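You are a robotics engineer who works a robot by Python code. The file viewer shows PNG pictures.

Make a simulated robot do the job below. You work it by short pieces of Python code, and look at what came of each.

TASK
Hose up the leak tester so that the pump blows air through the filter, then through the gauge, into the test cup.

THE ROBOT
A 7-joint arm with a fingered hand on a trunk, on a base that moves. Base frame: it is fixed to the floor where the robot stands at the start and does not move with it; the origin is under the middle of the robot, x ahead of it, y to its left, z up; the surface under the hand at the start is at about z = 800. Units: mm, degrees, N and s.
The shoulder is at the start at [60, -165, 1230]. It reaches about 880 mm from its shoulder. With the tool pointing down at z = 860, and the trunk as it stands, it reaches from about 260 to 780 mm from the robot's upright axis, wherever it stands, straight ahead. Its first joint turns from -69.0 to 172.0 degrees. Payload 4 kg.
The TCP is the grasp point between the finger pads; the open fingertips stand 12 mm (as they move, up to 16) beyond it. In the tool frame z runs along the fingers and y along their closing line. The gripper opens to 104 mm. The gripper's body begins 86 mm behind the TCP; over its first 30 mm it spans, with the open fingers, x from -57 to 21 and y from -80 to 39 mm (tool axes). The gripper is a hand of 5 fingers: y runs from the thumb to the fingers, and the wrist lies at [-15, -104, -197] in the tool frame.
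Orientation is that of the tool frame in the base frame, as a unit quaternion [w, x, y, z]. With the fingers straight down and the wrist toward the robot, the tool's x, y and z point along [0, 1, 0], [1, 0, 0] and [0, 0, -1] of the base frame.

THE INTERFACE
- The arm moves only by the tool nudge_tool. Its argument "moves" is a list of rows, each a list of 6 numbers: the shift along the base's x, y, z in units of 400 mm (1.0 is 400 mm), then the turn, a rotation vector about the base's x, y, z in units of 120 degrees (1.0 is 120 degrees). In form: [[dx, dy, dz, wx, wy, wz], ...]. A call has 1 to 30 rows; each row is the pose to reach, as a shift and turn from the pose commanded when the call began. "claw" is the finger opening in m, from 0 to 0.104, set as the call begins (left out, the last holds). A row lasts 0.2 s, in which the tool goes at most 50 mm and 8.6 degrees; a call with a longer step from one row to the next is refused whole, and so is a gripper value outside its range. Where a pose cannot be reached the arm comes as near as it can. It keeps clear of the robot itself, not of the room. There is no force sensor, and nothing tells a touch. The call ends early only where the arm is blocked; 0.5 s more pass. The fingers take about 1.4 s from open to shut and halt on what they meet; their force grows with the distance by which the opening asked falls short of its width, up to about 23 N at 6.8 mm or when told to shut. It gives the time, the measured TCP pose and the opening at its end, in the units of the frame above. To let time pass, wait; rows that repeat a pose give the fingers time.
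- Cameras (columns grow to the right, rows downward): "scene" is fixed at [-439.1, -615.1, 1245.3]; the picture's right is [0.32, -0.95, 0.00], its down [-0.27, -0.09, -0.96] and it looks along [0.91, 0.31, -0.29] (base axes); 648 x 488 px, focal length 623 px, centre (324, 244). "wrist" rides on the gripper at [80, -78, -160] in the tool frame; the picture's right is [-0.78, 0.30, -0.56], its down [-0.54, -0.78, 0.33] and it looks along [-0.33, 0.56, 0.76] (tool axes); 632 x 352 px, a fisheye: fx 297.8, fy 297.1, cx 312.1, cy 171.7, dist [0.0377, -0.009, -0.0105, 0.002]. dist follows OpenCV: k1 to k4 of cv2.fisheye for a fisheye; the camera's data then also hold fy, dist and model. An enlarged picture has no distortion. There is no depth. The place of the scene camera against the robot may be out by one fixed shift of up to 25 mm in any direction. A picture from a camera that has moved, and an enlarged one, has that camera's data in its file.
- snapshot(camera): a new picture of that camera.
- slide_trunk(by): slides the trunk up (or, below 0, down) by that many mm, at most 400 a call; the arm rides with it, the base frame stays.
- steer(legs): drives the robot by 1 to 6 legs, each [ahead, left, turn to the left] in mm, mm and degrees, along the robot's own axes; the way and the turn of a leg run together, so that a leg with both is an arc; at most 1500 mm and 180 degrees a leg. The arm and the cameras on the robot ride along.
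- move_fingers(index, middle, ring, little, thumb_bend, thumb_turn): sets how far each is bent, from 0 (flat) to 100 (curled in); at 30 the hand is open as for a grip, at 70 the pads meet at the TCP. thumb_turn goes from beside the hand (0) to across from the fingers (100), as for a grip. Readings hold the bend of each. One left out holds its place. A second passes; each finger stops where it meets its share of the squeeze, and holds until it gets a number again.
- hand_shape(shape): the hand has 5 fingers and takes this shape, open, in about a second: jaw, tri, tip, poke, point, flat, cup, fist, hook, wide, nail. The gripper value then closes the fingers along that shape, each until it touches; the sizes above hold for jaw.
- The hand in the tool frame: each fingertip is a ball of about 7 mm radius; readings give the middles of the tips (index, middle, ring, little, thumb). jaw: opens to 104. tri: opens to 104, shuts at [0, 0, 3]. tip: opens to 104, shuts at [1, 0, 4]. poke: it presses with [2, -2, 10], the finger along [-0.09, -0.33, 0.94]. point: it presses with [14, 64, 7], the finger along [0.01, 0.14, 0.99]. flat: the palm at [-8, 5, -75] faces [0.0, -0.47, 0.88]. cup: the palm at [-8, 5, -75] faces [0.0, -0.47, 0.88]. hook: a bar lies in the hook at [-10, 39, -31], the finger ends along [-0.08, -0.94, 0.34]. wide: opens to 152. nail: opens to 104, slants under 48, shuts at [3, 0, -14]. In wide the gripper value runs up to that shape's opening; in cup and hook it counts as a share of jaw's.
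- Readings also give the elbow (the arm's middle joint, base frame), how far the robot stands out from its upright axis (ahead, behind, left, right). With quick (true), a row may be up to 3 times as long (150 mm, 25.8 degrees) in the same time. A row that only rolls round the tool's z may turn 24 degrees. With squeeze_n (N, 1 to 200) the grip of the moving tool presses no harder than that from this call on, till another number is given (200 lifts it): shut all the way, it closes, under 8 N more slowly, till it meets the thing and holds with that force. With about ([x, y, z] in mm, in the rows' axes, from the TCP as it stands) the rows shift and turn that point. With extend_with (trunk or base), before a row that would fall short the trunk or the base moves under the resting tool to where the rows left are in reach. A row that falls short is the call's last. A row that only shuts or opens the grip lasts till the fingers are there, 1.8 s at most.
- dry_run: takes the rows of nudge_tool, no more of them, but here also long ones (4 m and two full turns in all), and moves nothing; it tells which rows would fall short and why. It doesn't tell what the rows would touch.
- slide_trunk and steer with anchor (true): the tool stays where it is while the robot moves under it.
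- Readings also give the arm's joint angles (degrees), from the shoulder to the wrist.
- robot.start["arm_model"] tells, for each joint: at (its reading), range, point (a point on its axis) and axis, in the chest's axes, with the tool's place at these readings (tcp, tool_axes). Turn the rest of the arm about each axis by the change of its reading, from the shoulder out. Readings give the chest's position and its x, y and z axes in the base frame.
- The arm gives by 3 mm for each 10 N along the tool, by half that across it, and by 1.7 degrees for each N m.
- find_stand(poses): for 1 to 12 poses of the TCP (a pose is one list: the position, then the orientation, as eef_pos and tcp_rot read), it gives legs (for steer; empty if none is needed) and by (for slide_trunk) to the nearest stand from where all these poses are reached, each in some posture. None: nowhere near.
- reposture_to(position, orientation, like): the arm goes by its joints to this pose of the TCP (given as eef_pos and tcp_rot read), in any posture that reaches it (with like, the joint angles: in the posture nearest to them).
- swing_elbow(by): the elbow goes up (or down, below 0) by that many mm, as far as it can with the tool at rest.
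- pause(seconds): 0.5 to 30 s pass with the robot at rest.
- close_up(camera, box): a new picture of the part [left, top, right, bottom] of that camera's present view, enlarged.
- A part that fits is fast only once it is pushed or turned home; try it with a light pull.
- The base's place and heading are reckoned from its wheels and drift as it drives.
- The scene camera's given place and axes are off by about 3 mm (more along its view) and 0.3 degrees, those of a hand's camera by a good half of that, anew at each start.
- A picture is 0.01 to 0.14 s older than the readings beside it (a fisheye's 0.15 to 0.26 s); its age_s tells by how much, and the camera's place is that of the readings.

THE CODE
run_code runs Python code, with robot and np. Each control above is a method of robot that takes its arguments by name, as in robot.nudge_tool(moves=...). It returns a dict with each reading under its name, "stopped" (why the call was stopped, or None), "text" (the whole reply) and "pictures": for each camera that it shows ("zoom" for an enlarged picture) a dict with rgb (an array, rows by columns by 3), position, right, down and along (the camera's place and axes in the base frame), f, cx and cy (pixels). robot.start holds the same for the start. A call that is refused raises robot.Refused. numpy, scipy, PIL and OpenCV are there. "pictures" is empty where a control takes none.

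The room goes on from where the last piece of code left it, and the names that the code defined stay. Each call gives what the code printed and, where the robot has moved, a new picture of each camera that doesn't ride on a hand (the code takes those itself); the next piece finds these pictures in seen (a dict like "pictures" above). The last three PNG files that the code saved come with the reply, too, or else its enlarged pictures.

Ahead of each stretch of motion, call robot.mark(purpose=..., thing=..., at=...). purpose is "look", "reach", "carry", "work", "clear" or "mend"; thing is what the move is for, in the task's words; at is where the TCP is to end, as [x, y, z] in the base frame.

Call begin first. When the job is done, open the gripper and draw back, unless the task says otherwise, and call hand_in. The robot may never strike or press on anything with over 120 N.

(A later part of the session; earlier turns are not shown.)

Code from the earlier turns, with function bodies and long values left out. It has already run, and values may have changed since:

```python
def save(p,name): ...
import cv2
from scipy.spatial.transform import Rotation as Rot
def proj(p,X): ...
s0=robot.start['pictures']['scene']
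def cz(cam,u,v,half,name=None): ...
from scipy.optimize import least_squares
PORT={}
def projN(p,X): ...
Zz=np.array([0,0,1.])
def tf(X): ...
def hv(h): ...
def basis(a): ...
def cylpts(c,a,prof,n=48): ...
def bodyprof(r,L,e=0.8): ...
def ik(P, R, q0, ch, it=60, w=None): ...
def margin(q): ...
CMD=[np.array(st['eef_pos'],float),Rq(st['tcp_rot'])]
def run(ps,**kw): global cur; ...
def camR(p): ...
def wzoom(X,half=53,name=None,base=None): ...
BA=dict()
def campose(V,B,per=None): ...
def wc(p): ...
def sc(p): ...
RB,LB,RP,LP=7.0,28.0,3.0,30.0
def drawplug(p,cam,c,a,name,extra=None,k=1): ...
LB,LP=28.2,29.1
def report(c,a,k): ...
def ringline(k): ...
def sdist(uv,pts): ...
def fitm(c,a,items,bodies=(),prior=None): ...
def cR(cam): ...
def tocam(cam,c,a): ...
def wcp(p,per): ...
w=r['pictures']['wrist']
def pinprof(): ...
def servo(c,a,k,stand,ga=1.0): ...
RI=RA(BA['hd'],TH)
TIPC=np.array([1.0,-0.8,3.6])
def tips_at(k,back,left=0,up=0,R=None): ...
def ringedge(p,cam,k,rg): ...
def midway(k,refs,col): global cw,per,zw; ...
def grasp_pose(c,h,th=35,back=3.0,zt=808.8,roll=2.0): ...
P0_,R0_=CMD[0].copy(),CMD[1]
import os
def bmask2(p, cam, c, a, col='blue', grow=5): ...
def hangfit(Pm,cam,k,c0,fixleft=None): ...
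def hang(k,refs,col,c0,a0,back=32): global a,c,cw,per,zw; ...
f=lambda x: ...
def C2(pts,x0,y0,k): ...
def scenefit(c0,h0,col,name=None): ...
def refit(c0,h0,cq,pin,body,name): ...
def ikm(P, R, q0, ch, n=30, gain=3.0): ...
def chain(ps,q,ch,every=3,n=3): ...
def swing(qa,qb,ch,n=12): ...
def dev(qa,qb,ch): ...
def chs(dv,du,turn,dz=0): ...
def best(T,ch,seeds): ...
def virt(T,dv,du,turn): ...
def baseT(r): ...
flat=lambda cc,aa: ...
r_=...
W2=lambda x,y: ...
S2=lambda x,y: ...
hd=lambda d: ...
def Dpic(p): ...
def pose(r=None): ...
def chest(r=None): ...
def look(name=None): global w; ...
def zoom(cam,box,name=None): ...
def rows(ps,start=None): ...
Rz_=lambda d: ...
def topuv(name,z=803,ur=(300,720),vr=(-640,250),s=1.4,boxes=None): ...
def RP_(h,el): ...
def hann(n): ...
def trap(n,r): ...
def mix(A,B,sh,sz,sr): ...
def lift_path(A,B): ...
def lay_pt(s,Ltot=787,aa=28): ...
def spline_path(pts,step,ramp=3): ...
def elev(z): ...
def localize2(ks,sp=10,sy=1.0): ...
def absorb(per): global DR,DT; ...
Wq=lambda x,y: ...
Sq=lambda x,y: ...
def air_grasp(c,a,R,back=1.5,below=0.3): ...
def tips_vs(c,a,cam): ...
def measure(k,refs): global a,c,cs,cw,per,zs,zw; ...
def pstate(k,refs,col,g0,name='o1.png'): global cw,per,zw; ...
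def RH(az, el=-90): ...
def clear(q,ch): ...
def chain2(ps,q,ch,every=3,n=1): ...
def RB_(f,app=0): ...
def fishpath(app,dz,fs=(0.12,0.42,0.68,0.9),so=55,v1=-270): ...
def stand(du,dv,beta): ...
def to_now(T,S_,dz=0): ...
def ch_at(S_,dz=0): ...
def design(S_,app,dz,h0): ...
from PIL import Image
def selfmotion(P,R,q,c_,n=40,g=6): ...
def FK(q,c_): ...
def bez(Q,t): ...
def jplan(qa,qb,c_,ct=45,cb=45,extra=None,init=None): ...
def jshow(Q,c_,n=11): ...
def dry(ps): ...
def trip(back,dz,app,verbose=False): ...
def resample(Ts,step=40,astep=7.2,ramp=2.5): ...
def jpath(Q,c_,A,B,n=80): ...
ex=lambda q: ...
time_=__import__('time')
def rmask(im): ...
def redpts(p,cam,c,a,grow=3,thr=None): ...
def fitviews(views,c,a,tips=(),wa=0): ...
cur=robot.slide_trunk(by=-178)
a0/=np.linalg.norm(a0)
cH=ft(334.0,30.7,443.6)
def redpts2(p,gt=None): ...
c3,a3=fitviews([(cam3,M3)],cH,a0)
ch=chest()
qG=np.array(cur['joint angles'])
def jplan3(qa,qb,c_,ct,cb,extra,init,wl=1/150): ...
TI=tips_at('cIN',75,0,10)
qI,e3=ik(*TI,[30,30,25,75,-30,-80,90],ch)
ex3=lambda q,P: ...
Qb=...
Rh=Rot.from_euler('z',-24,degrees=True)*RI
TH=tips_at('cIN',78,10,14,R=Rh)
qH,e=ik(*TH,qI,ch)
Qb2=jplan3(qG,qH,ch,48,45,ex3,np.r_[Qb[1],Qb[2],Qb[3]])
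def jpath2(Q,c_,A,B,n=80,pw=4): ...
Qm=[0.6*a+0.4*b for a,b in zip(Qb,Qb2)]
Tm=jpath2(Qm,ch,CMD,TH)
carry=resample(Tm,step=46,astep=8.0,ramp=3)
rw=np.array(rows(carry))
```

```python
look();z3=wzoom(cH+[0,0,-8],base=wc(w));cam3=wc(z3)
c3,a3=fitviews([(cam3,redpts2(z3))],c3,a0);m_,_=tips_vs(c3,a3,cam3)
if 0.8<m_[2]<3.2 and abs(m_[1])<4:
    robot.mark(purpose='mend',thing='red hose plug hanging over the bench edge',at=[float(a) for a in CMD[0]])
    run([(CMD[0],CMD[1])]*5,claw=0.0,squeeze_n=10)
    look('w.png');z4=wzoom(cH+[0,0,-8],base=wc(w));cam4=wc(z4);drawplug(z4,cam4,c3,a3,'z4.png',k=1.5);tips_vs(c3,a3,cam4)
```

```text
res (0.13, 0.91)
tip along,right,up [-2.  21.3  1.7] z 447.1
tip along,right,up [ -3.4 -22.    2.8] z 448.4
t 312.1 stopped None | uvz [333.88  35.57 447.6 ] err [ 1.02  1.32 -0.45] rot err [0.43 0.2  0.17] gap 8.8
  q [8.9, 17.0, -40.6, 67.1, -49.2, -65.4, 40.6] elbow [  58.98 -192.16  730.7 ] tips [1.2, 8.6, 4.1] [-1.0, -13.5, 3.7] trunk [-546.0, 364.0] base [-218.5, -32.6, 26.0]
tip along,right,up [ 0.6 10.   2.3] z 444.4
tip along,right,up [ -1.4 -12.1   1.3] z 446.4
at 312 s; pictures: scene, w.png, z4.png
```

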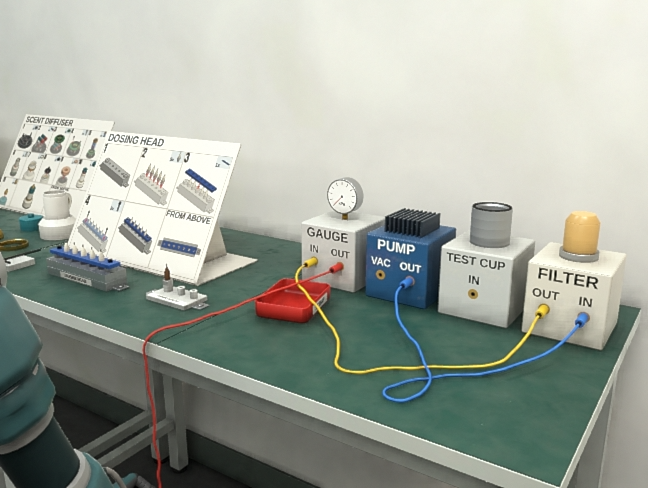

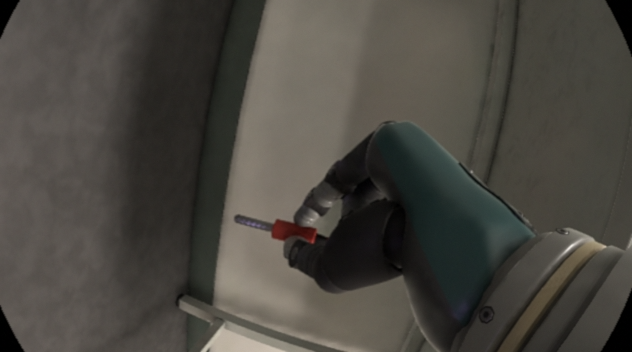

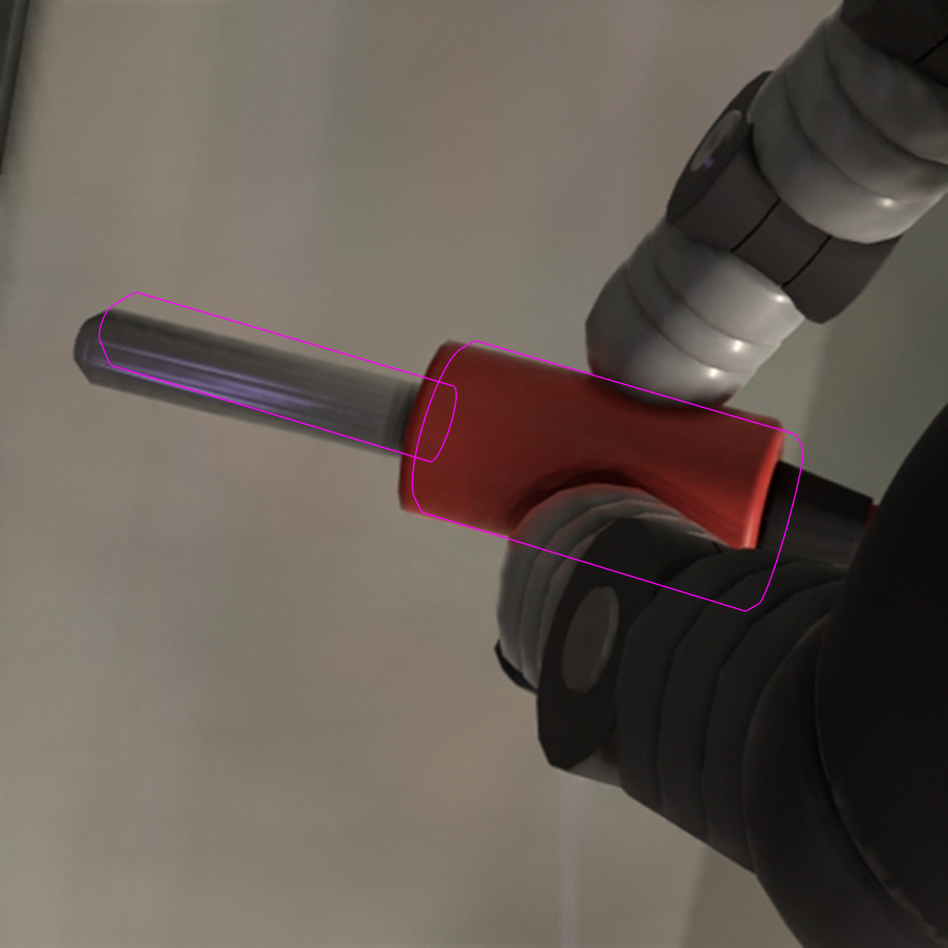

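```python
from scipy.ndimage import map_coordinates
def outline(cam,c,a,step=6):
    o=[]
    Hb=cv2.convexHull(projN(cam,cylpts(c,a,bodyprof(RB,LB))).astype(np.float32))[:,0]
    Hp=cv2.convexHull(projN(cam,cylpts(c,a,pinprof())).astype(np.float32))[:,0]
    Hs=cv2.convexHull(projN(cam,cylpts(c,a,[(-LB/2,4.6),(-LB/2-8,3.5)])).astype(np.float32))[:,0]
    for kind,H,oth in(('body',Hb,(Hp,Hs)),('pin',Hp,(Hb,))):
        Hc=np.vstack([H,H[:1]]);s=np.r_[0,np.cumsum(np.linalg.norm(np.diff(Hc,axis=0),axis=1))];cen=H.mean(0)
        pt=lambda x:np.array([np.interp(x%s[-1],s,Hc[:,j]) for j in(0,1)])
        for x in np.arange(0,s[-1],step):
            p=pt(x);t=pt(x+2)-pt(x-2);nn=np.array([t[1],-t[0]])/np.linalg.norm(t)
            if nn@(p-cen)<0: nn=-nn
            if all(cv2.pointPolygonTest(h.reshape(-1,1,2),(float(p[0]),float(p[1])),True)<-4 for h in oth): o.append((kind,p,nn))
    return o
def edgepts(p,cam,c,a,rg,excl=(),step=6):
    A=cv2.GaussianBlur(p['rgb'].astype(float),(0,0),0.8);E={'body':[],'pin':[]};t=np.arange(-rg-2,rg+2.01,0.5)
    for kind,q,nn in outline(cam,c,a,step):
        if any(np.hypot(*(q-e[:2]))<e[2] for e in excl) or not(3<q[0]<A.shape[1]-4 and 3<q[1]<A.shape[0]-4): continue
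        X=q+np.outer(t,nn);v=np.stack([map_coordinates(A[...,j],[X[:,1],X[:,0]],order=1,mode='nearest') for j in range(3)],1)
        g=np.linalg.norm(v[4:]-v[:-4],axis=1);i=np.argmax(g*np.exp(-0.5*(t[2:-2]/(1.5*rg))**2))
        if g[i]<7 or i==0 or i==len(g)-1: continue
        den=g[i-1]-2*g[i]+g[i+1];off=0.5*(g[i-1]-g[i+1])/den if den<0 else 0
        E[kind].append(q+nn*(t[2+i]+0.5*np.clip(off,-1,1)))
    return {k:np.array(v) for k,v in E.items()}
def edgefit(views,c,a,rgs=(14,7,3),items=(),prior=None,say=True):
    for rg in rgs:
        Es=[(cam,edgepts(p,cam,c,a,max(2,rg*sc_),ex,max(2,6*sc_)),sg) for p,cam,ex,sc_,sg in views];e1,e2=basis(a);c0_,a0_=c,a
        def un(x):
            aa=a0_+e1*x[3]/50+e2*x[4]/50;return c0_+x[:3],aa/np.linalg.norm(aa)
        def f(x,raw=False):
            cc,aa=un(x);o=[]
            for cam,E,sg in Es:
                for k_,pr in(('body',bodyprof(RB,LB)),('pin',pinprof())):
                    if len(E[k_]): o.append(sdist(projN(cam,cylpts(cc,aa,pr)),E[k_])/sg)
            if raw: return o
            r=np.concatenate(o);fs=max(1,rg/4);r=np.sign(r)*fs*np.sqrt(np.log1p((r/fs)**2))
            ex_=[sdist(projN(cam,cylpts(cc,aa,pinprof() if kind=='pin' else bodyprof(RB,LB))),pts)/sig for cam,kind,pts,sig in items]
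            return np.concatenate([r,x/50]+ex_+([np.array(prior(cc,aa))] if prior else []))
        s=least_squares(f,np.zeros(5),max_nfev=12,diff_step=None);c,a=un(s.x)
    if say: print('  edges',[(len(r),round(float(np.median(r)),2),round(float(np.median(np.abs(r))),2)) for r in f(s.x,True)])
    return c,a,Es
def tipexcl(cam,r=10.5):
    P,R=pose();Mt=R.inv().as_matrix()@camR(w);pos=np.array([80.0,-77.3,-160.4])+Mt@BA['he'][:3];Mt=Mt@Rot.from_rotvec(np.radians(BA['he'][3:])).as_matrix();o=[]
    for i,offs in((0,[[0,0,0]]),(4,[[0,0,0],[-6,-2,-8],[-12,-3,-16]])):
        for d in offs:
            X=cam['position']+cR(cam)@(Mt.T@(np.array(cur['fingertips'][i])+d-pos));uv=projN(cam,X[None])[0]
            o.append(np.r_[uv,r*cam['f']/np.linalg.norm(X-cam['position'])])
    return o
def drawE(p,cam,c,a,E,name,ex=(),k=1.5,extra=None):
    t=np.linspace(0,2*np.pi,40);drawplug(p,cam,c,a,name,k=k,extra=extra);im=np.array(Image.open(name))
    for v in E.values():
        for q in v: cv2.circle(im,tuple(((q+0.5)*k-0.5).round().astype(int)),1,(0,255,0),-1)
    for e in ex: cv2.circle(im,tuple((e[:2]*k).astype(int)),int(e[2]*k),(255,255,0),1)
    Image.fromarray(im).save(name)
look();z4=wzoom(cH+[0,0,-8],base=wc(w));cam4=wc(z4);ex4=tipexcl(cam4)
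c4,a4,E4=edgefit([(z4,cam4,ex4,1,1)],c3+[0,0,-1.8],a3)
tips_vs(c4,a4,cam4);print(tf(a4),np.linalg.norm(c4-cam4['position']));drawE(z4,cam4,c4,a4,E4[0][1],'z4.png',ex4)
c3e,a3e,_=edgefit([(z3,cam3,(),1,1)],c3,a3,rgs=(4,));print(tf(a3e),np.linalg.norm(c3e-cam3['position']),np.linalg.norm(c3-cam3['position']))
```

```text
edges [(31, 0.17, 0.4), (81, -0.1, 0.33)]
tip along,right,up [-2.2  7.7  7.1] z 444.5
tip along,right,up [ -2.5 -14.5   6.3] z 446.5
[-0.11 -0.   -0.99] 204.99027127468355
  edges [(94, -0.01, 0.15), (79, -0.1, 0.25)]
[-0.06  0.03 -1.  ] 203.67013341090862 200.05580755446593
at 312 s; pictures: z4.png
```

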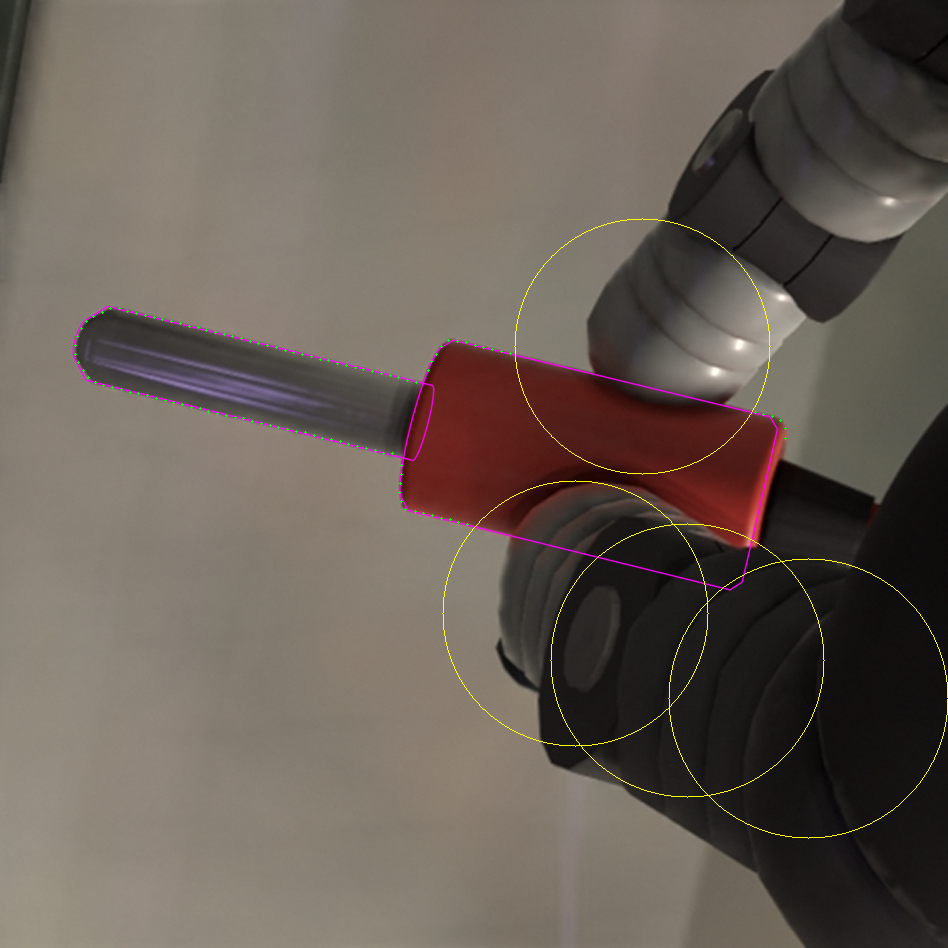

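```python
robot.mark(purpose='carry',thing='red hose plug to test cup IN',at=[float(a) for a in TH[0]])
run(carry);time_.sleep(0.4)
look('w.png')
Pt=pose()[0]+pose()[1].apply(TIPC)
zw=wzoom(Pt+12*pose()[1].apply([0.819,0,0.574]),base=wc(w));save(zw,'zw.png')
uv=proj(sc(s0),Pt);print(uv)
zs=zoom('scene',[uv[0]-45,uv[1]-42,uv[0]+63,uv[1]+39],'zs.png')
```

```text
t 319.2 stopped None | uvz [ 615.71 -362.57  868.1 ] err [-0.63 -0.08 -0.61] rot err [-0.08 -0.19  0.03] gap 5.7
  q [50.2, 35.1, 31.9, 60.4, -51.6, -94.4, 105.4] elbow [ 250.4  -176.28  887.9 ] tips [1.6, 8.0, 4.3] [-1.3, -13.4, 3.0] trunk [-546.0, 364.0] base [-218.5, -32.6, 26.0]
[449.36 298.6 ]
at 319 s; pictures: scene, w.png, zw.png, zs.png
```

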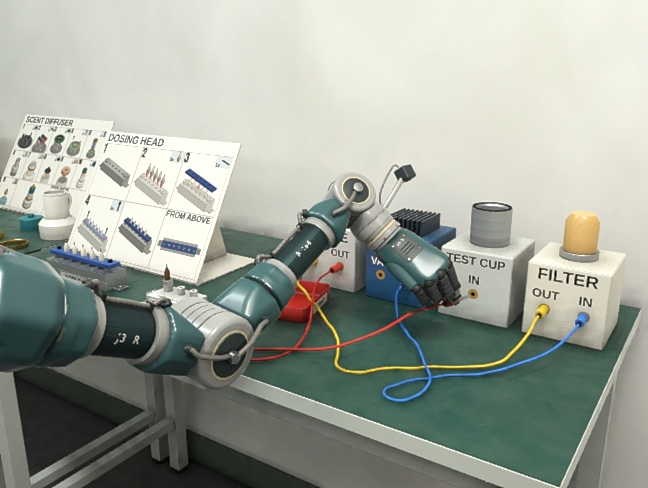

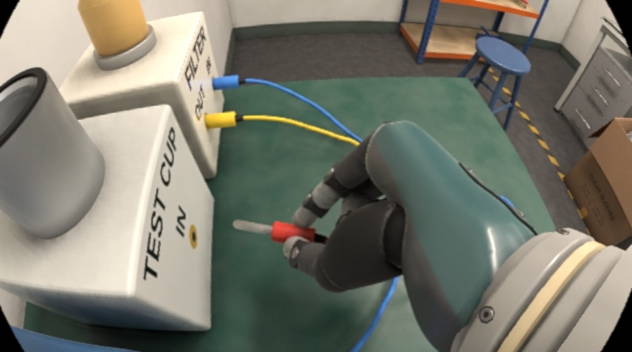

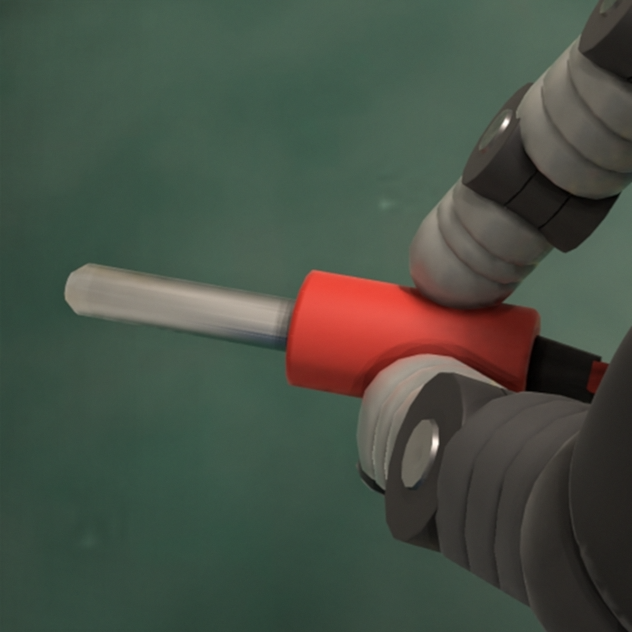

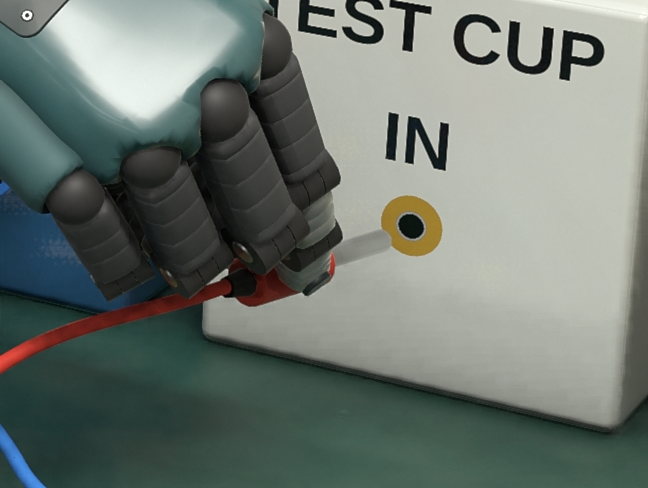

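```python
look();per=localize2(['cIN','fOUT'],sp=3)
zw=wzoom(Pt+12*pose()[1].apply([0.819,0,0.574]),base=wc(w));cw=wcp(zw,per)
zs=zoom('scene',[uv[0]-45,uv[1]-42,uv[0]+63,uv[1]+39]);cs=sc(zs)
Rn=pose()[1];a=Rn.apply([0.819,0,0.574]);c=Pt+1.5*a+2*Rn.apply([-0.574,0,0.819])
items=[(cw,'pin',np.array([[64.5,291],[90,263],[200,280],[280,296],[80,316],[200,335],[280,349]],float),1.0),
       (cw,'body',np.array([[311,270],[400,286],[535,309],[286,360],[290,384],[350,395]],float),1.0),
       (cs,'pin',np.array([[391,239],[360,236],[365,259]],float),1.5),
       (cs,'body',np.array([[252,306],[280,298],[233,267],[335,268]],float),1.5)]
c,a=fitm(c,a,items);report(c,a,'cIN');tips_vs(c,a,cw)
drawplug(zw,cw,c,a,'zw.png',k=1.5);drawplug(zs,cs,c,a,'zs.png',k=2,extra=ringline('cIN'))
print(cur['finger_gap'])
```

```text
rings [('cIN', 48, 0.42), ('fOUT', 35, 0.3)] per [ 0.5  -1.73  0.64  0.01  0.06  0.11]
   res [ 1.2  0.8  2.2 -0.   1.7 -0.4 -0.1]
   res [ 0.9 -3.1  0.2 -2.6  1.1 -0.7]
   res [ 0.4 -0.9  1.3]
   res [-0.8 -1.2 -0.9 -0.6]
tip rel port (in,left,up) [-32.64  -4.6    7.98] body [-73.8    8.44   9.35] yaw,pitch [-17.59  -1.82]
tip along,right,up [-2.2  8.6  5.2] z 866.1
tip along,right,up [ -3.  -13.    4.5] z 865.5
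5.7
at 319 s; pictures: zw.png, zs.png
```

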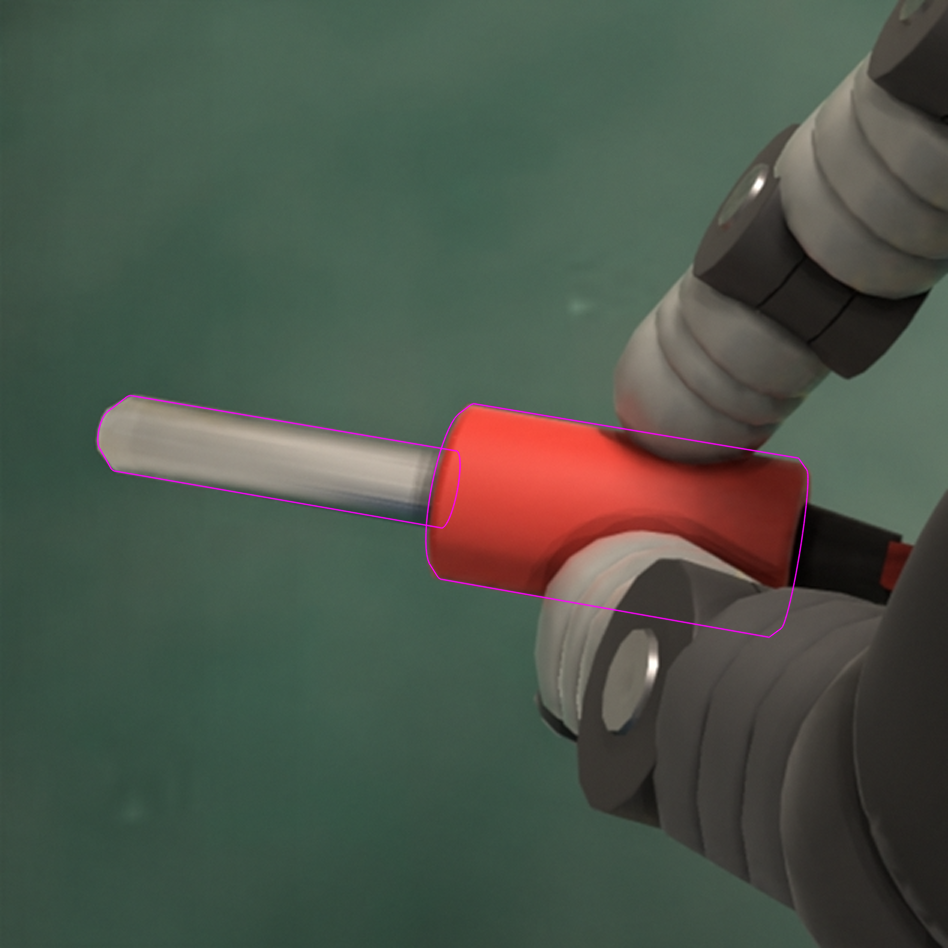

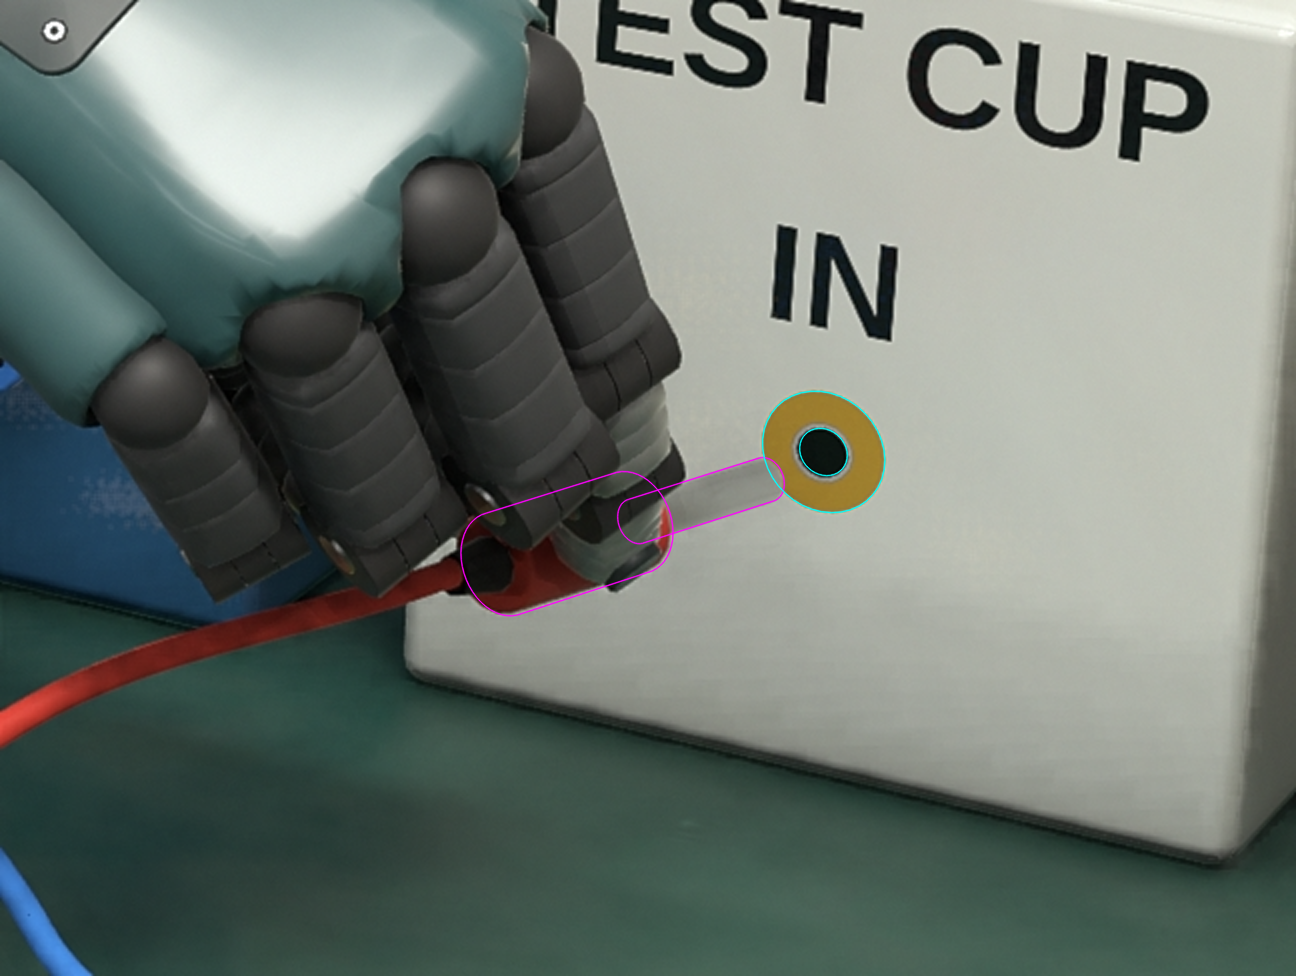

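```python
c,a,E=edgefit([(zw,cw,tipexcl(cw,9),1,1.5)],c,a,rgs=(4,),items=[(cs,k_,p_,0.35) for (cm,k_,p_,s_) in items[2:]]);report(c,a,'cIN');tips_vs(c,a,cw)
CC,CA=tocam(cw,c,a)
T=servo(c,a,'cIN',4.0);print(tf(T[0]))
robot.mark(purpose='carry',thing='red hose plug to test cup IN',at=[float(x) for x in T[0]])
ps=mix(CMD,T,[0.12,0.42,0.75,0.95,1],[0.15,0.5,0.85,1,1],[0.15,0.5,0.85,1,1])
run(ps,squeeze_n=8);time_.sleep(0.3)
measure('cIN',['cIN','fOUT'])
```

```text
edges [(38, -0.6, 0.62), (79, 0.17, 0.79)]
tip rel port (in,left,up) [-32.55  -4.98   7.46] body [-73.54   8.52   9.45] yaw,pitch [-18.24  -2.64]
tip along,right,up [-2.4  8.7  5.1] z 866.1
tip along,right,up [ -3.4 -12.9   4.3] z 865.5
in hand [-0.26 -0.93  9.25] [ 0.79 -0.1   0.61]
[ 642.19 -372.46  859.05]
t 320.5 stopped None | uvz [ 641.27 -371.58  859.8 ] err [-0.91  0.87  0.75] rot err [-0.01 -0.24 -0.12] gap 4.6
  q [43.2, 36.1, 37.5, 66.9, -38.9, -81.8, 91.4] elbow [ 235.3  -198.51  867.1 ] tips [1.6, 8.0, 4.3] [-1.3, -13.4, 3.0] trunk [-546.0, 364.0] base [-218.5, -32.6, 26.0]
rings [('cIN', 48, 0.38), ('fOUT', 35, 0.3)] per [-1.03 -0.28  0.67 -0.04  0.1   0.09]
tip rel port (in,left,up) [-7.24  1.25  3.12] body [-50.44   1.52   3.13] yaw,pitch [-0.36 -0.02]
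at 321 s; pictures: scene, o1.png, o2.png
```

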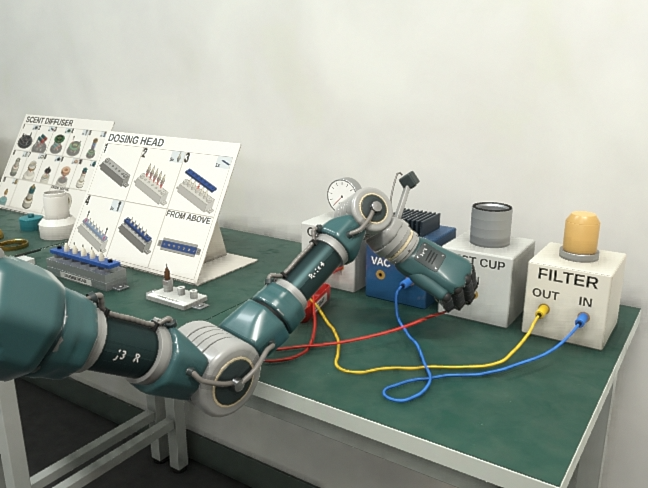

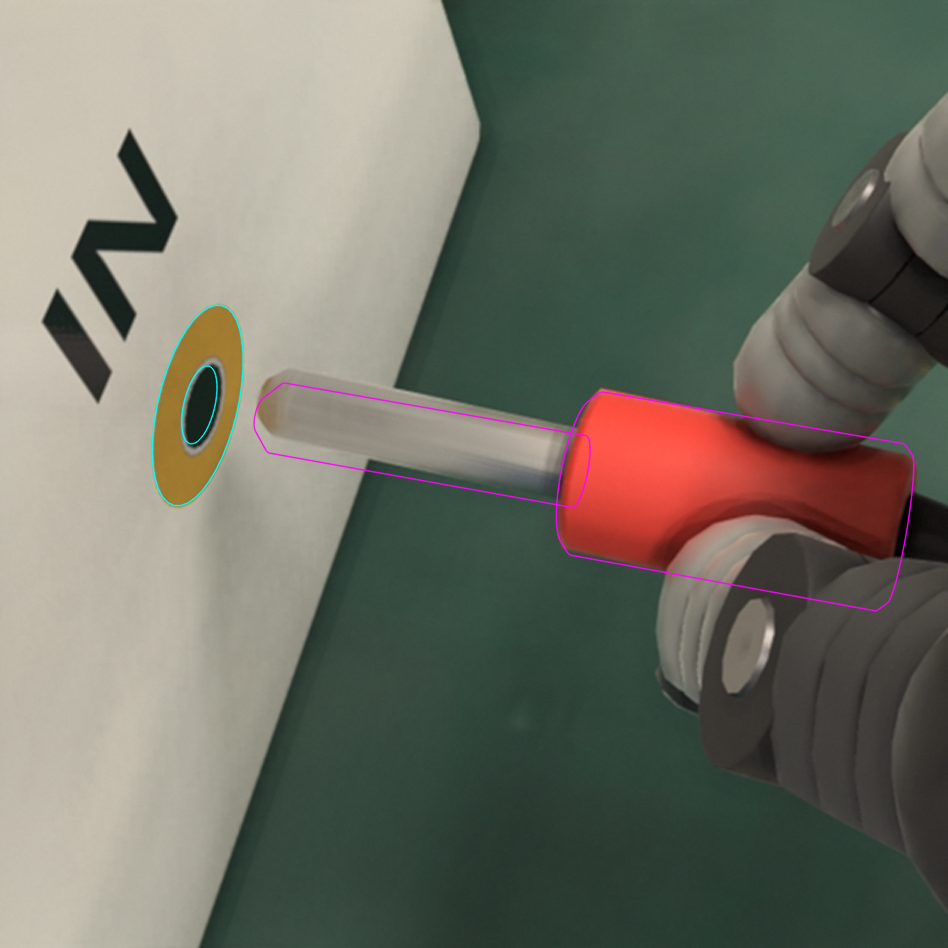

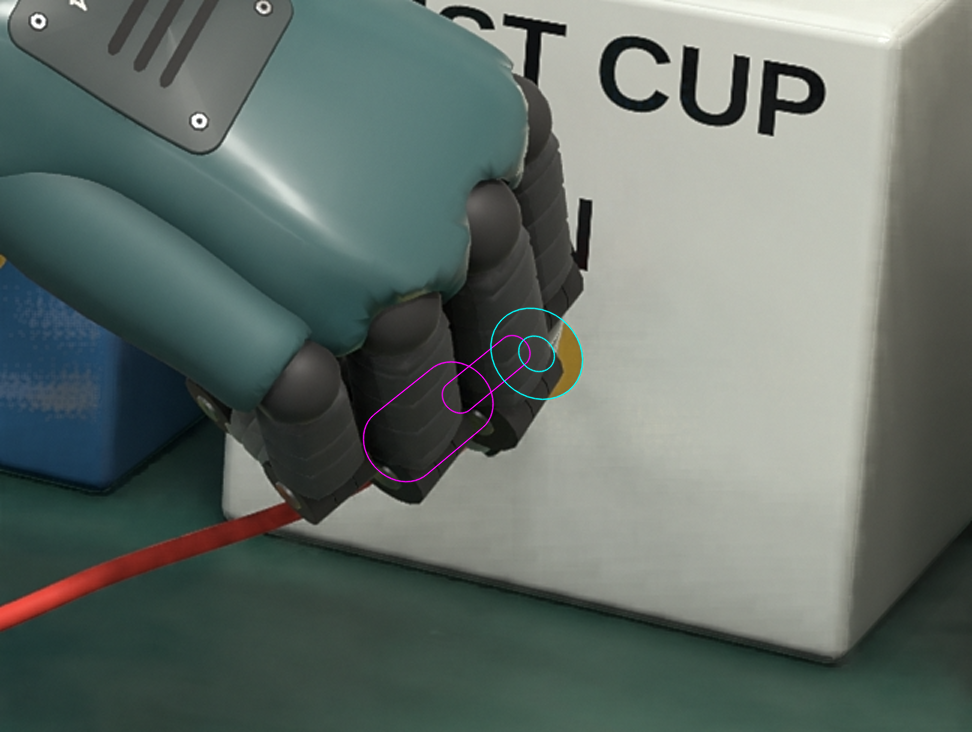

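```python
r_=robot.snapshot(camera='wrist');print(r_['t'],tf(pose(r_)[0]),r_['finger_gap'],r_['fingertips'][0],r_['fingertips'][4])
measure('cIN',['cIN','fOUT'])
cP,aP=c.copy(),a.copy();R0_=np.linalg.norm(cP-cw['position'])
c,a,E=edgefit([(zw,cw,tipexcl(cw,9),1,1.5)],cP,aP,rgs=(12,6,3),prior=lambda cc,aa:[(np.linalg.norm(cc-cw['position'])-R0_-0.3)/0.15]);report(c,a,'cIN');tips_vs(c,a,cw)
drawE(zw,cw,c,a,E[0][1],'o1.png',extra=ringline('cIN'));save(zw,'zw.png')
import os;os.remove('o2.png')
```

```text
Traceback (most recent call last):
  File "code221", line 1, in <module>
    r_=robot.snapshot(camera='wrist');print(r_['t'],tf(pose(r_)[0]),r_['finger_gap'],r_['fingertips'][0],r_['fingertips'][4])
                                            ~~^^^^^
KeyError: 't'
at 321 s; pictures: none, as the robot has not moved
```

```python
measure('cIN',['cIN','fOUT'])
cP,aP=c.copy(),a.copy();R0_=np.linalg.norm(cP-cw['position'])
c,a,E=edgefit([(zw,cw,tipexcl(cw,9),1,1.5)],cP,aP,rgs=(12,6,3),prior=lambda cc,aa:[(np.linalg.norm(cc-cw['position'])-R0_-0.3)/0.15]);report(c,a,'cIN');tips_vs(c,a,cw)
drawE(zw,cw,c,a,E[0][1],'o1.png',extra=ringline('cIN'));save(zw,'zw.png')
print(tf(pose()[1].inv().apply(w['position']-pose()[0])),pose()[1].inv().apply(w['position']-pose()[0]))
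import os;os.remove('o2.png')
```

```text
rings [('cIN', 48, 0.4), ('fOUT', 35, 0.29)] per [-1.03 -0.29  0.67 -0.04  0.1   0.09]
tip rel port (in,left,up) [-7.24  1.25  3.11] body [-50.44   1.52   3.12] yaw,pitch [-0.36 -0.02]
  edges [(36, -0.26, 0.47), (74, 0.12, 0.43)]
tip rel port (in,left,up) [-7.38  0.28  4.7 ] body [-50.52   1.47   2.75] yaw,pitch [-1.58  2.59]
tip along,right,up [-2.2  9.3  5.7] z 859.8
tip along,right,up [ -3.6 -12.3   5.1] z 859.3
[  97.3   -52.59 -162.58] [  80.14  -76.24 -162.58]
at 321 s; pictures: o1.png, zw.png
```

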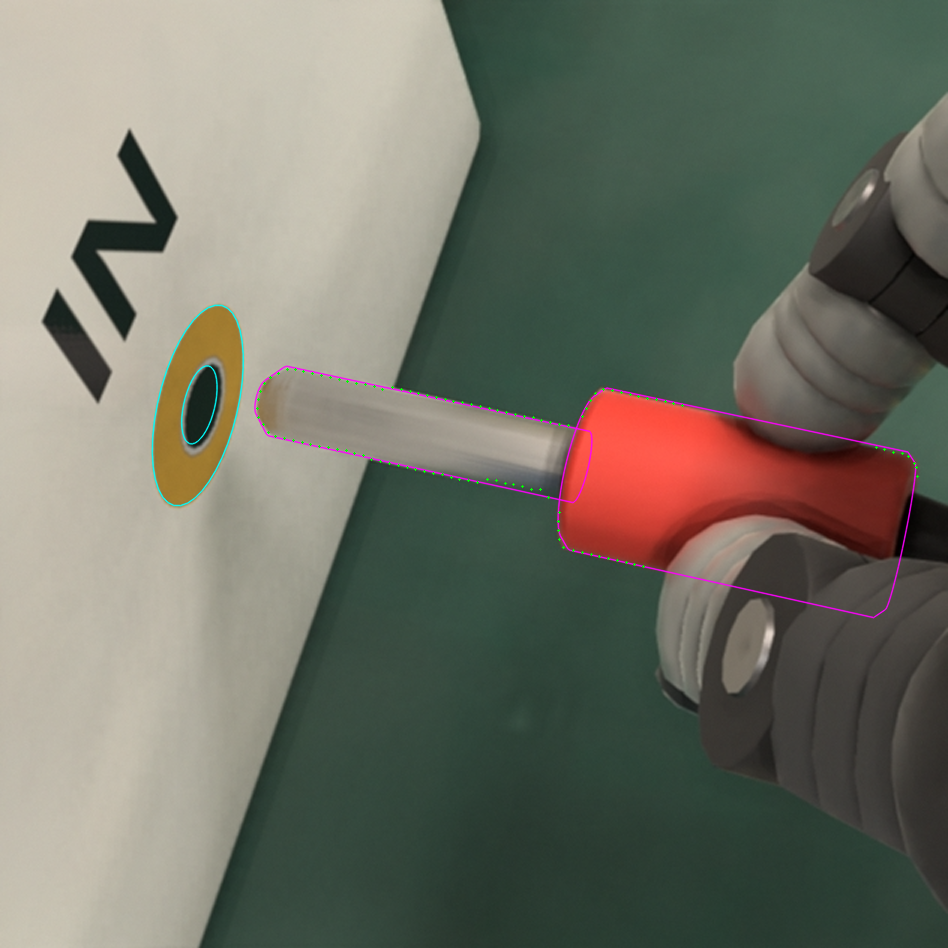

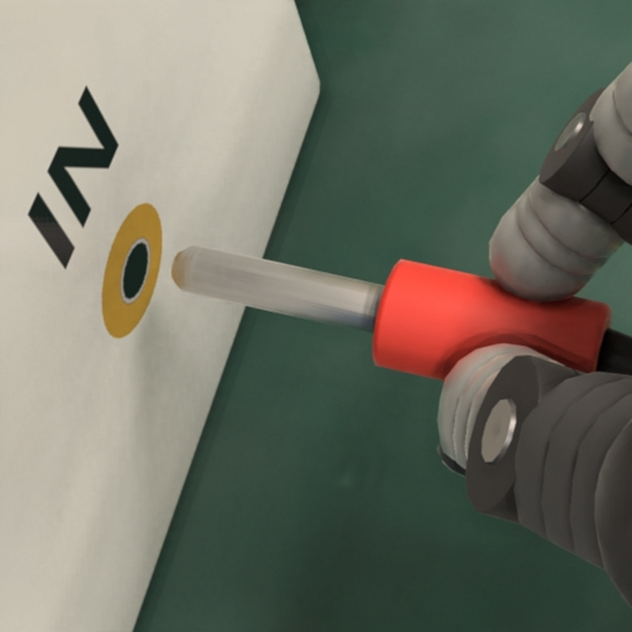

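```python
def ringfix(ks,sp=(3,3,3),so=(0.15,0.15,0.15),x0=None):
    n=hv(BA['hd']);pics={k:wzoom(PORT[k],base=wc(w)) for k in ks};V=dict(kind='wrist',pos=np.array(w['position'],float),R=camR(w));x=np.array(x0)
    obs=[]
    for k,p in pics.items():
        cam=wcp(p,x);Pp=ringedge(p,cam,k,5)
        if len(Pp)>12: obs.append((k,np.c_[(Pp[:,0]-cam['cx'])/p['f'],(Pp[:,1]-cam['cy'])/p['f'],np.ones(len(Pp))]))
    def f(x,raw=False):
        pos,Rm=campose(V,BA,x);o=[]
        for kk,D in obs:
            d=D@Rm.T;C=PORT[kk];t=((C-pos)@n)/(d@n);X=pos+d*t[:,None];rv=X-C;rr=np.linalg.norm(rv,axis=1)
            e=rv/rr[:,None];m=np.cross(np.cross(n,e),d);m/=np.linalg.norm(m,axis=1)[:,None]
            o.append((rr-BA['r'])*np.abs((m*e).sum(1))/(np.linalg.norm(C-pos)*0.0009))
        if raw: return o
        r=np.concatenate(o);return np.r_[np.sign(r)*np.sqrt(np.log1p(r**2)),x[:3]/sp,x[3:]/so]
    s=least_squares(f,x);C=np.linalg.inv(s.jac.T@s.jac)
    print([(o,len(r),round(float(np.median(r)),2),round(float(np.median(np.abs(r))),2)) for (o,_),r in zip(obs,f(s.x,True))],s.x,'sd',np.sqrt(np.diag(C)));return s.x
pa=ringfix(['cIN','fOUT'],x0=per);pb=ringfix(['cIN','fOUT','fIN'],x0=per);pc=ringfix(['cIN'],x0=per)
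# screw on the back of the hand
csH=items[2][0];imH=np.array(Image.open('zs.png'))[:70,20:100]
u,v=proj(sc(s0),c+30*a);zsN=cz('scene',min(u,593),v,54);csN=sc(zsN)
def blob(im,x,y,r):
    g=im[y-r:y+r+1,x-r:x+r+1].astype(float).mean(2);m=np.clip(g-150,0,None);yy,xx=np.mgrid[-r:r+1,-r:r+1];return np.array([x+(m*xx).sum()/m.sum(),y+(m*yy).sum()/m.sum()])
pH=(blob(np.array(Image.open('zs.png')),54,30,14)+0.5)/2-0.5;pN=blob(zsN['rgb'],133,80,7);print(pH,pN)
def rayp(cam,p):
    d=cam['along']+cam['right']*(p[0]-cam['cx'])/cam['f']+cam['down']*(p[1]-cam['cy'])/cam['f'];return d/np.linalg.norm(d)
for t in np.arange(960,1030,10):
    X=csH['position']+t*rayp(csH,pH);Xt=TH[1].inv().apply(X-TH[0]);X2=CMD[0]+CMD[1].apply(Xt)
    print(t,np.round(Xt),'seen - predicted (mm)',np.round((pN-projN(csN,X2[None])[0])*np.linalg.norm(X2-csN['position'])/csN['f'],2))
```

```text
[('cIN', 48, -0.33, 0.33), ('fOUT', 35, -0.25, 0.25)] [-0.99 -0.49  1.17  0.06  0.16  0.13] sd [0.57 0.3  0.6  0.12 0.13 0.06]
[('cIN', 48, -0.31, 0.31), ('fOUT', 35, -0.51, 0.51), ('fIN', 30, -0.12, 0.34)] [-0.67 -0.1   0.9  -0.05  0.2   0.05] sd [0.54 0.23 0.58 0.1  0.13 0.05]
[('cIN', 48, -0.17, 0.2)] [-1.36  0.46  2.31  0.02  0.1  -0.04] sd [0.67 0.72 0.96 0.15 0.14 0.14]
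[26.75 14.91] [129.98  82.97]
960 [ -17.  -17. -101.] seen - predicted (mm) [ 8.08 -0.29]
970 [-14. -24. -95.] seen - predicted (mm) [11.45  0.23]
980 [-10. -32. -89.] seen - predicted (mm) [14.81  0.75]
990 [ -7. -39. -83.] seen - predicted (mm) [18.17  1.26]
1000 [ -4. -46. -77.] seen - predicted (mm) [21.53  1.78]
1010 [ -1. -53. -71.] seen - predicted (mm) [24.88  2.29]
1020 [  3. -61. -65.] seen - predicted (mm) [28.23  2.8 ]
at 321 s; pictures: 989_zoom.png, 990_zoom.png, 991_zoom.png
```

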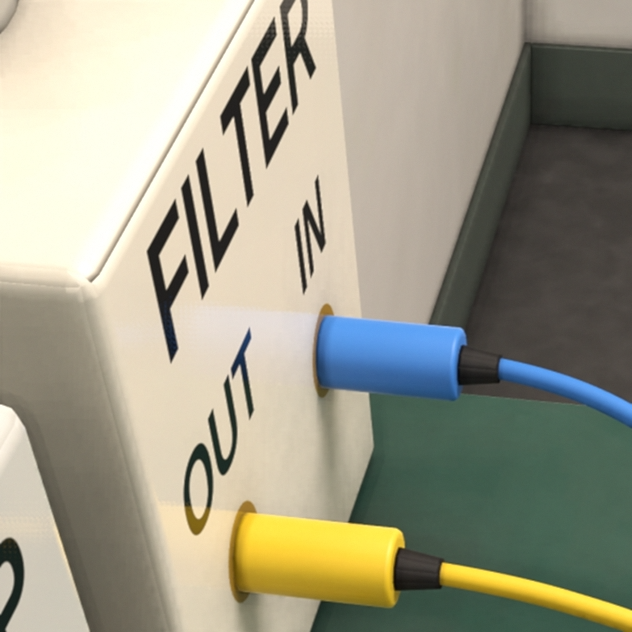

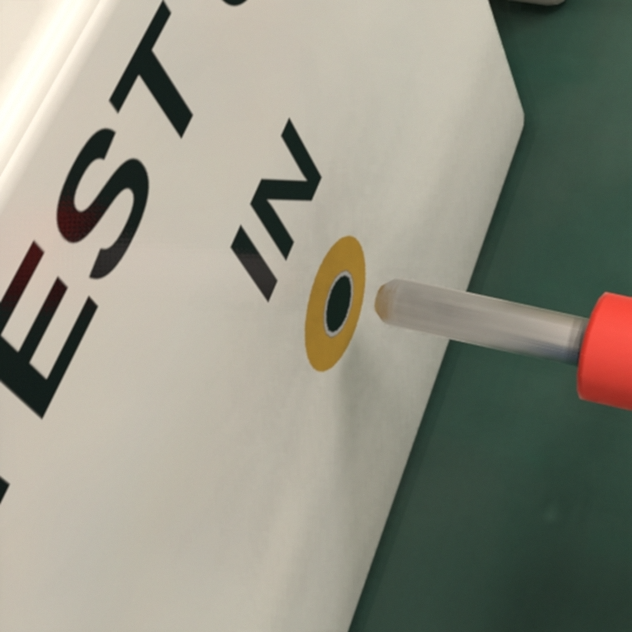

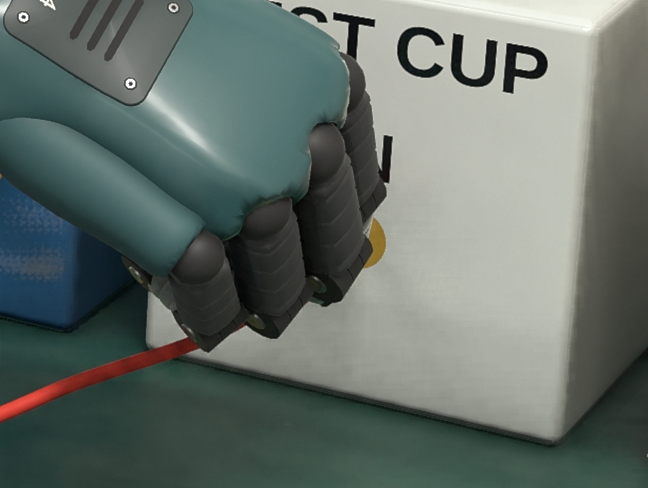

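```python
print('camera rel plug',tf(cw['position']-c))
ex=tipexcl(cw,9)
for dr in(0,1.0):
  for pit in(-2,0,2,4):
    c_,a_,E=edgefit([(zw,cw,ex,1,1.5)],c,a,rgs=(4,3),say=False,prior=lambda cc,aa:[(np.linalg.norm(cc-cw['position'])-R0_-dr)/0.02,(np.degrees(np.arcsin(aa[2]))-pit)/0.02])
    Ee=E[0][1];rb=sdist(projN(cw,cylpts(c_,a_,bodyprof(RB,LB))),Ee['body']);rp=sdist(projN(cw,cylpts(c_,a_,pinprof())),Ee['pin'])
    tipm=Ee['pin'][:,0]<182;rear=Ee['body'][:,0]>606;front=Ee['body'][:,0]<392
    print(dr,pit,'tip res',np.round(rp[tipm].mean(),2),'front',np.round(rb[front].mean(),2),'rear',np.round(rb[rear].mean(),2),'cost',round(np.log1p((np.r_[rb,rp]/1.0)**2).sum(),1),end=' ');report(c_,a_,'cIN')
im=zw['rgb'][225:385,155:425];Image.fromarray(im).resize((270*5,160*5),Image.BICUBIC).save('c1.png')
```

```text
camera rel plug [-34.24  75.1  185.35]
code224:8: RuntimeWarning: Mean of empty slice.
  print(dr,pit,'tip res',np.round(rp[tipm].mean(),2),'front',np.round(rb[front].mean(),2),'rear',np.round(rb[rear].mean(),2),'cost',round(np.log1p((np.r_[rb,rp]/1.0)**2).sum(),1),end=' ');report(c_,a_,'cIN')
numpy/_core/_methods.py:144: RuntimeWarning: invalid value encountered in scalar divide
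  ret = ret.dtype.type(ret / rcount)
0 -2 tip res nan front -0.16 rear 0.24 cost 71.2 tip rel port (in,left,up) [-7.46 -0.99  1.55] body [-50.56   1.64   3.05] yaw,pitch [-3.48 -2.  ]
0 0 tip res 2.24 front -1.64 rear 1.97 cost 90.8 tip rel port (in,left,up) [-7.16 -0.35  3.11] body [-50.31   1.61   3.11] yaw,pitch [-2.6  0. ]
0 2 tip res 0.43 front -0.23 rear 0.41 cost 68.1 tip rel port (in,left,up) [-7.41  0.22  4.57] body [-50.56   1.61   3.06] yaw,pitch [-1.84  2.  ]
0 4 tip res -1.67 front 0.37 rear -0.19 cost 75.9 tip rel port (in,left,up) [-7.63  0.72  6.02] body [-50.71   1.68   3.  ] yaw,pitch [-1.28  4.  ]
1.0 -2 tip res nan front 0.8 rear 0.17 cost 72.5 tip rel port (in,left,up) [-7.37 -1.35  0.62] body [-50.47   1.27   2.12] yaw,pitch [-3.49 -2.  ]
1.0 0 tip res 4.2 front 0.27 rear 1.0 cost 71.2 tip rel port (in,left,up) [-7.24 -0.75  2.14] body [-50.39   1.26   2.14] yaw,pitch [-2.67  0.  ]
1.0 2 tip res 1.3 front -0.24 rear 1.19 cost 70.7 tip rel port (in,left,up) [-7.17 -0.14  3.67] body [-50.32   1.25   2.16] yaw,pitch [-1.83  2.  ]
1.0 4 tip res -0.89 front 0.63 rear 0.53 cost 62.7 tip rel port (in,left,up) [-7.38  0.38  5.12] body [-50.46   1.3    2.11] yaw,pitch [-1.23  4.  ]
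at 321 s; pictures: c1.png
```

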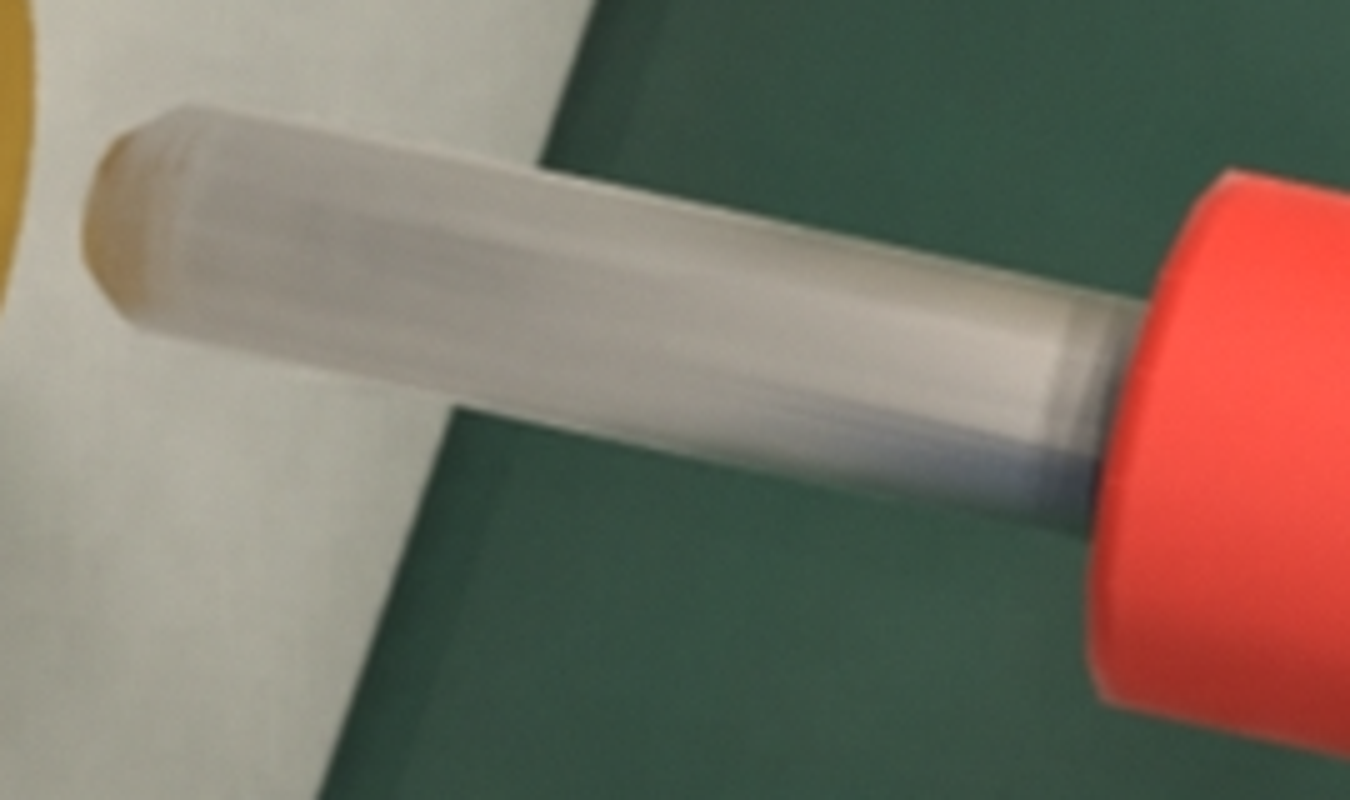

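```python
u,v=proj(sc(s0),c-20*a);zq=cz('scene',u,v,30);cq=sc(zq)
im=cv2.resize(zq['rgb'],None,fx=1.6,fy=1.6,interpolation=cv2.INTER_CUBIC)
im=np.clip(255*(im/255.)**0.6,0,255).astype(np.uint8)
for pit,yaw,col in((0,-2.6,(0,255,255)),(2.6,-1.6,(255,0,255))):
    aa=hv(BA['hd']+yaw)*np.cos(np.radians(pit))+Zz*np.sin(np.radians(pit))
    for prof in (bodyprof(RB,LB),[(-LB/2,4.4),(-LB/2-8,3.2)],[(-LB/2-8,2),(-LB/2-30,2)]):
        uv_=(projN(cq,cylpts(c,aa,prof))+0.5)*1.6-0.5;cv2.polylines(im,[cv2.convexHull((uv_*16).astype(np.int32))],True,col,1,cv2.LINE_AA,4)
Image.fromarray(im).save('c1.png')
```

```text
at 321 s; pictures: c1.png
```

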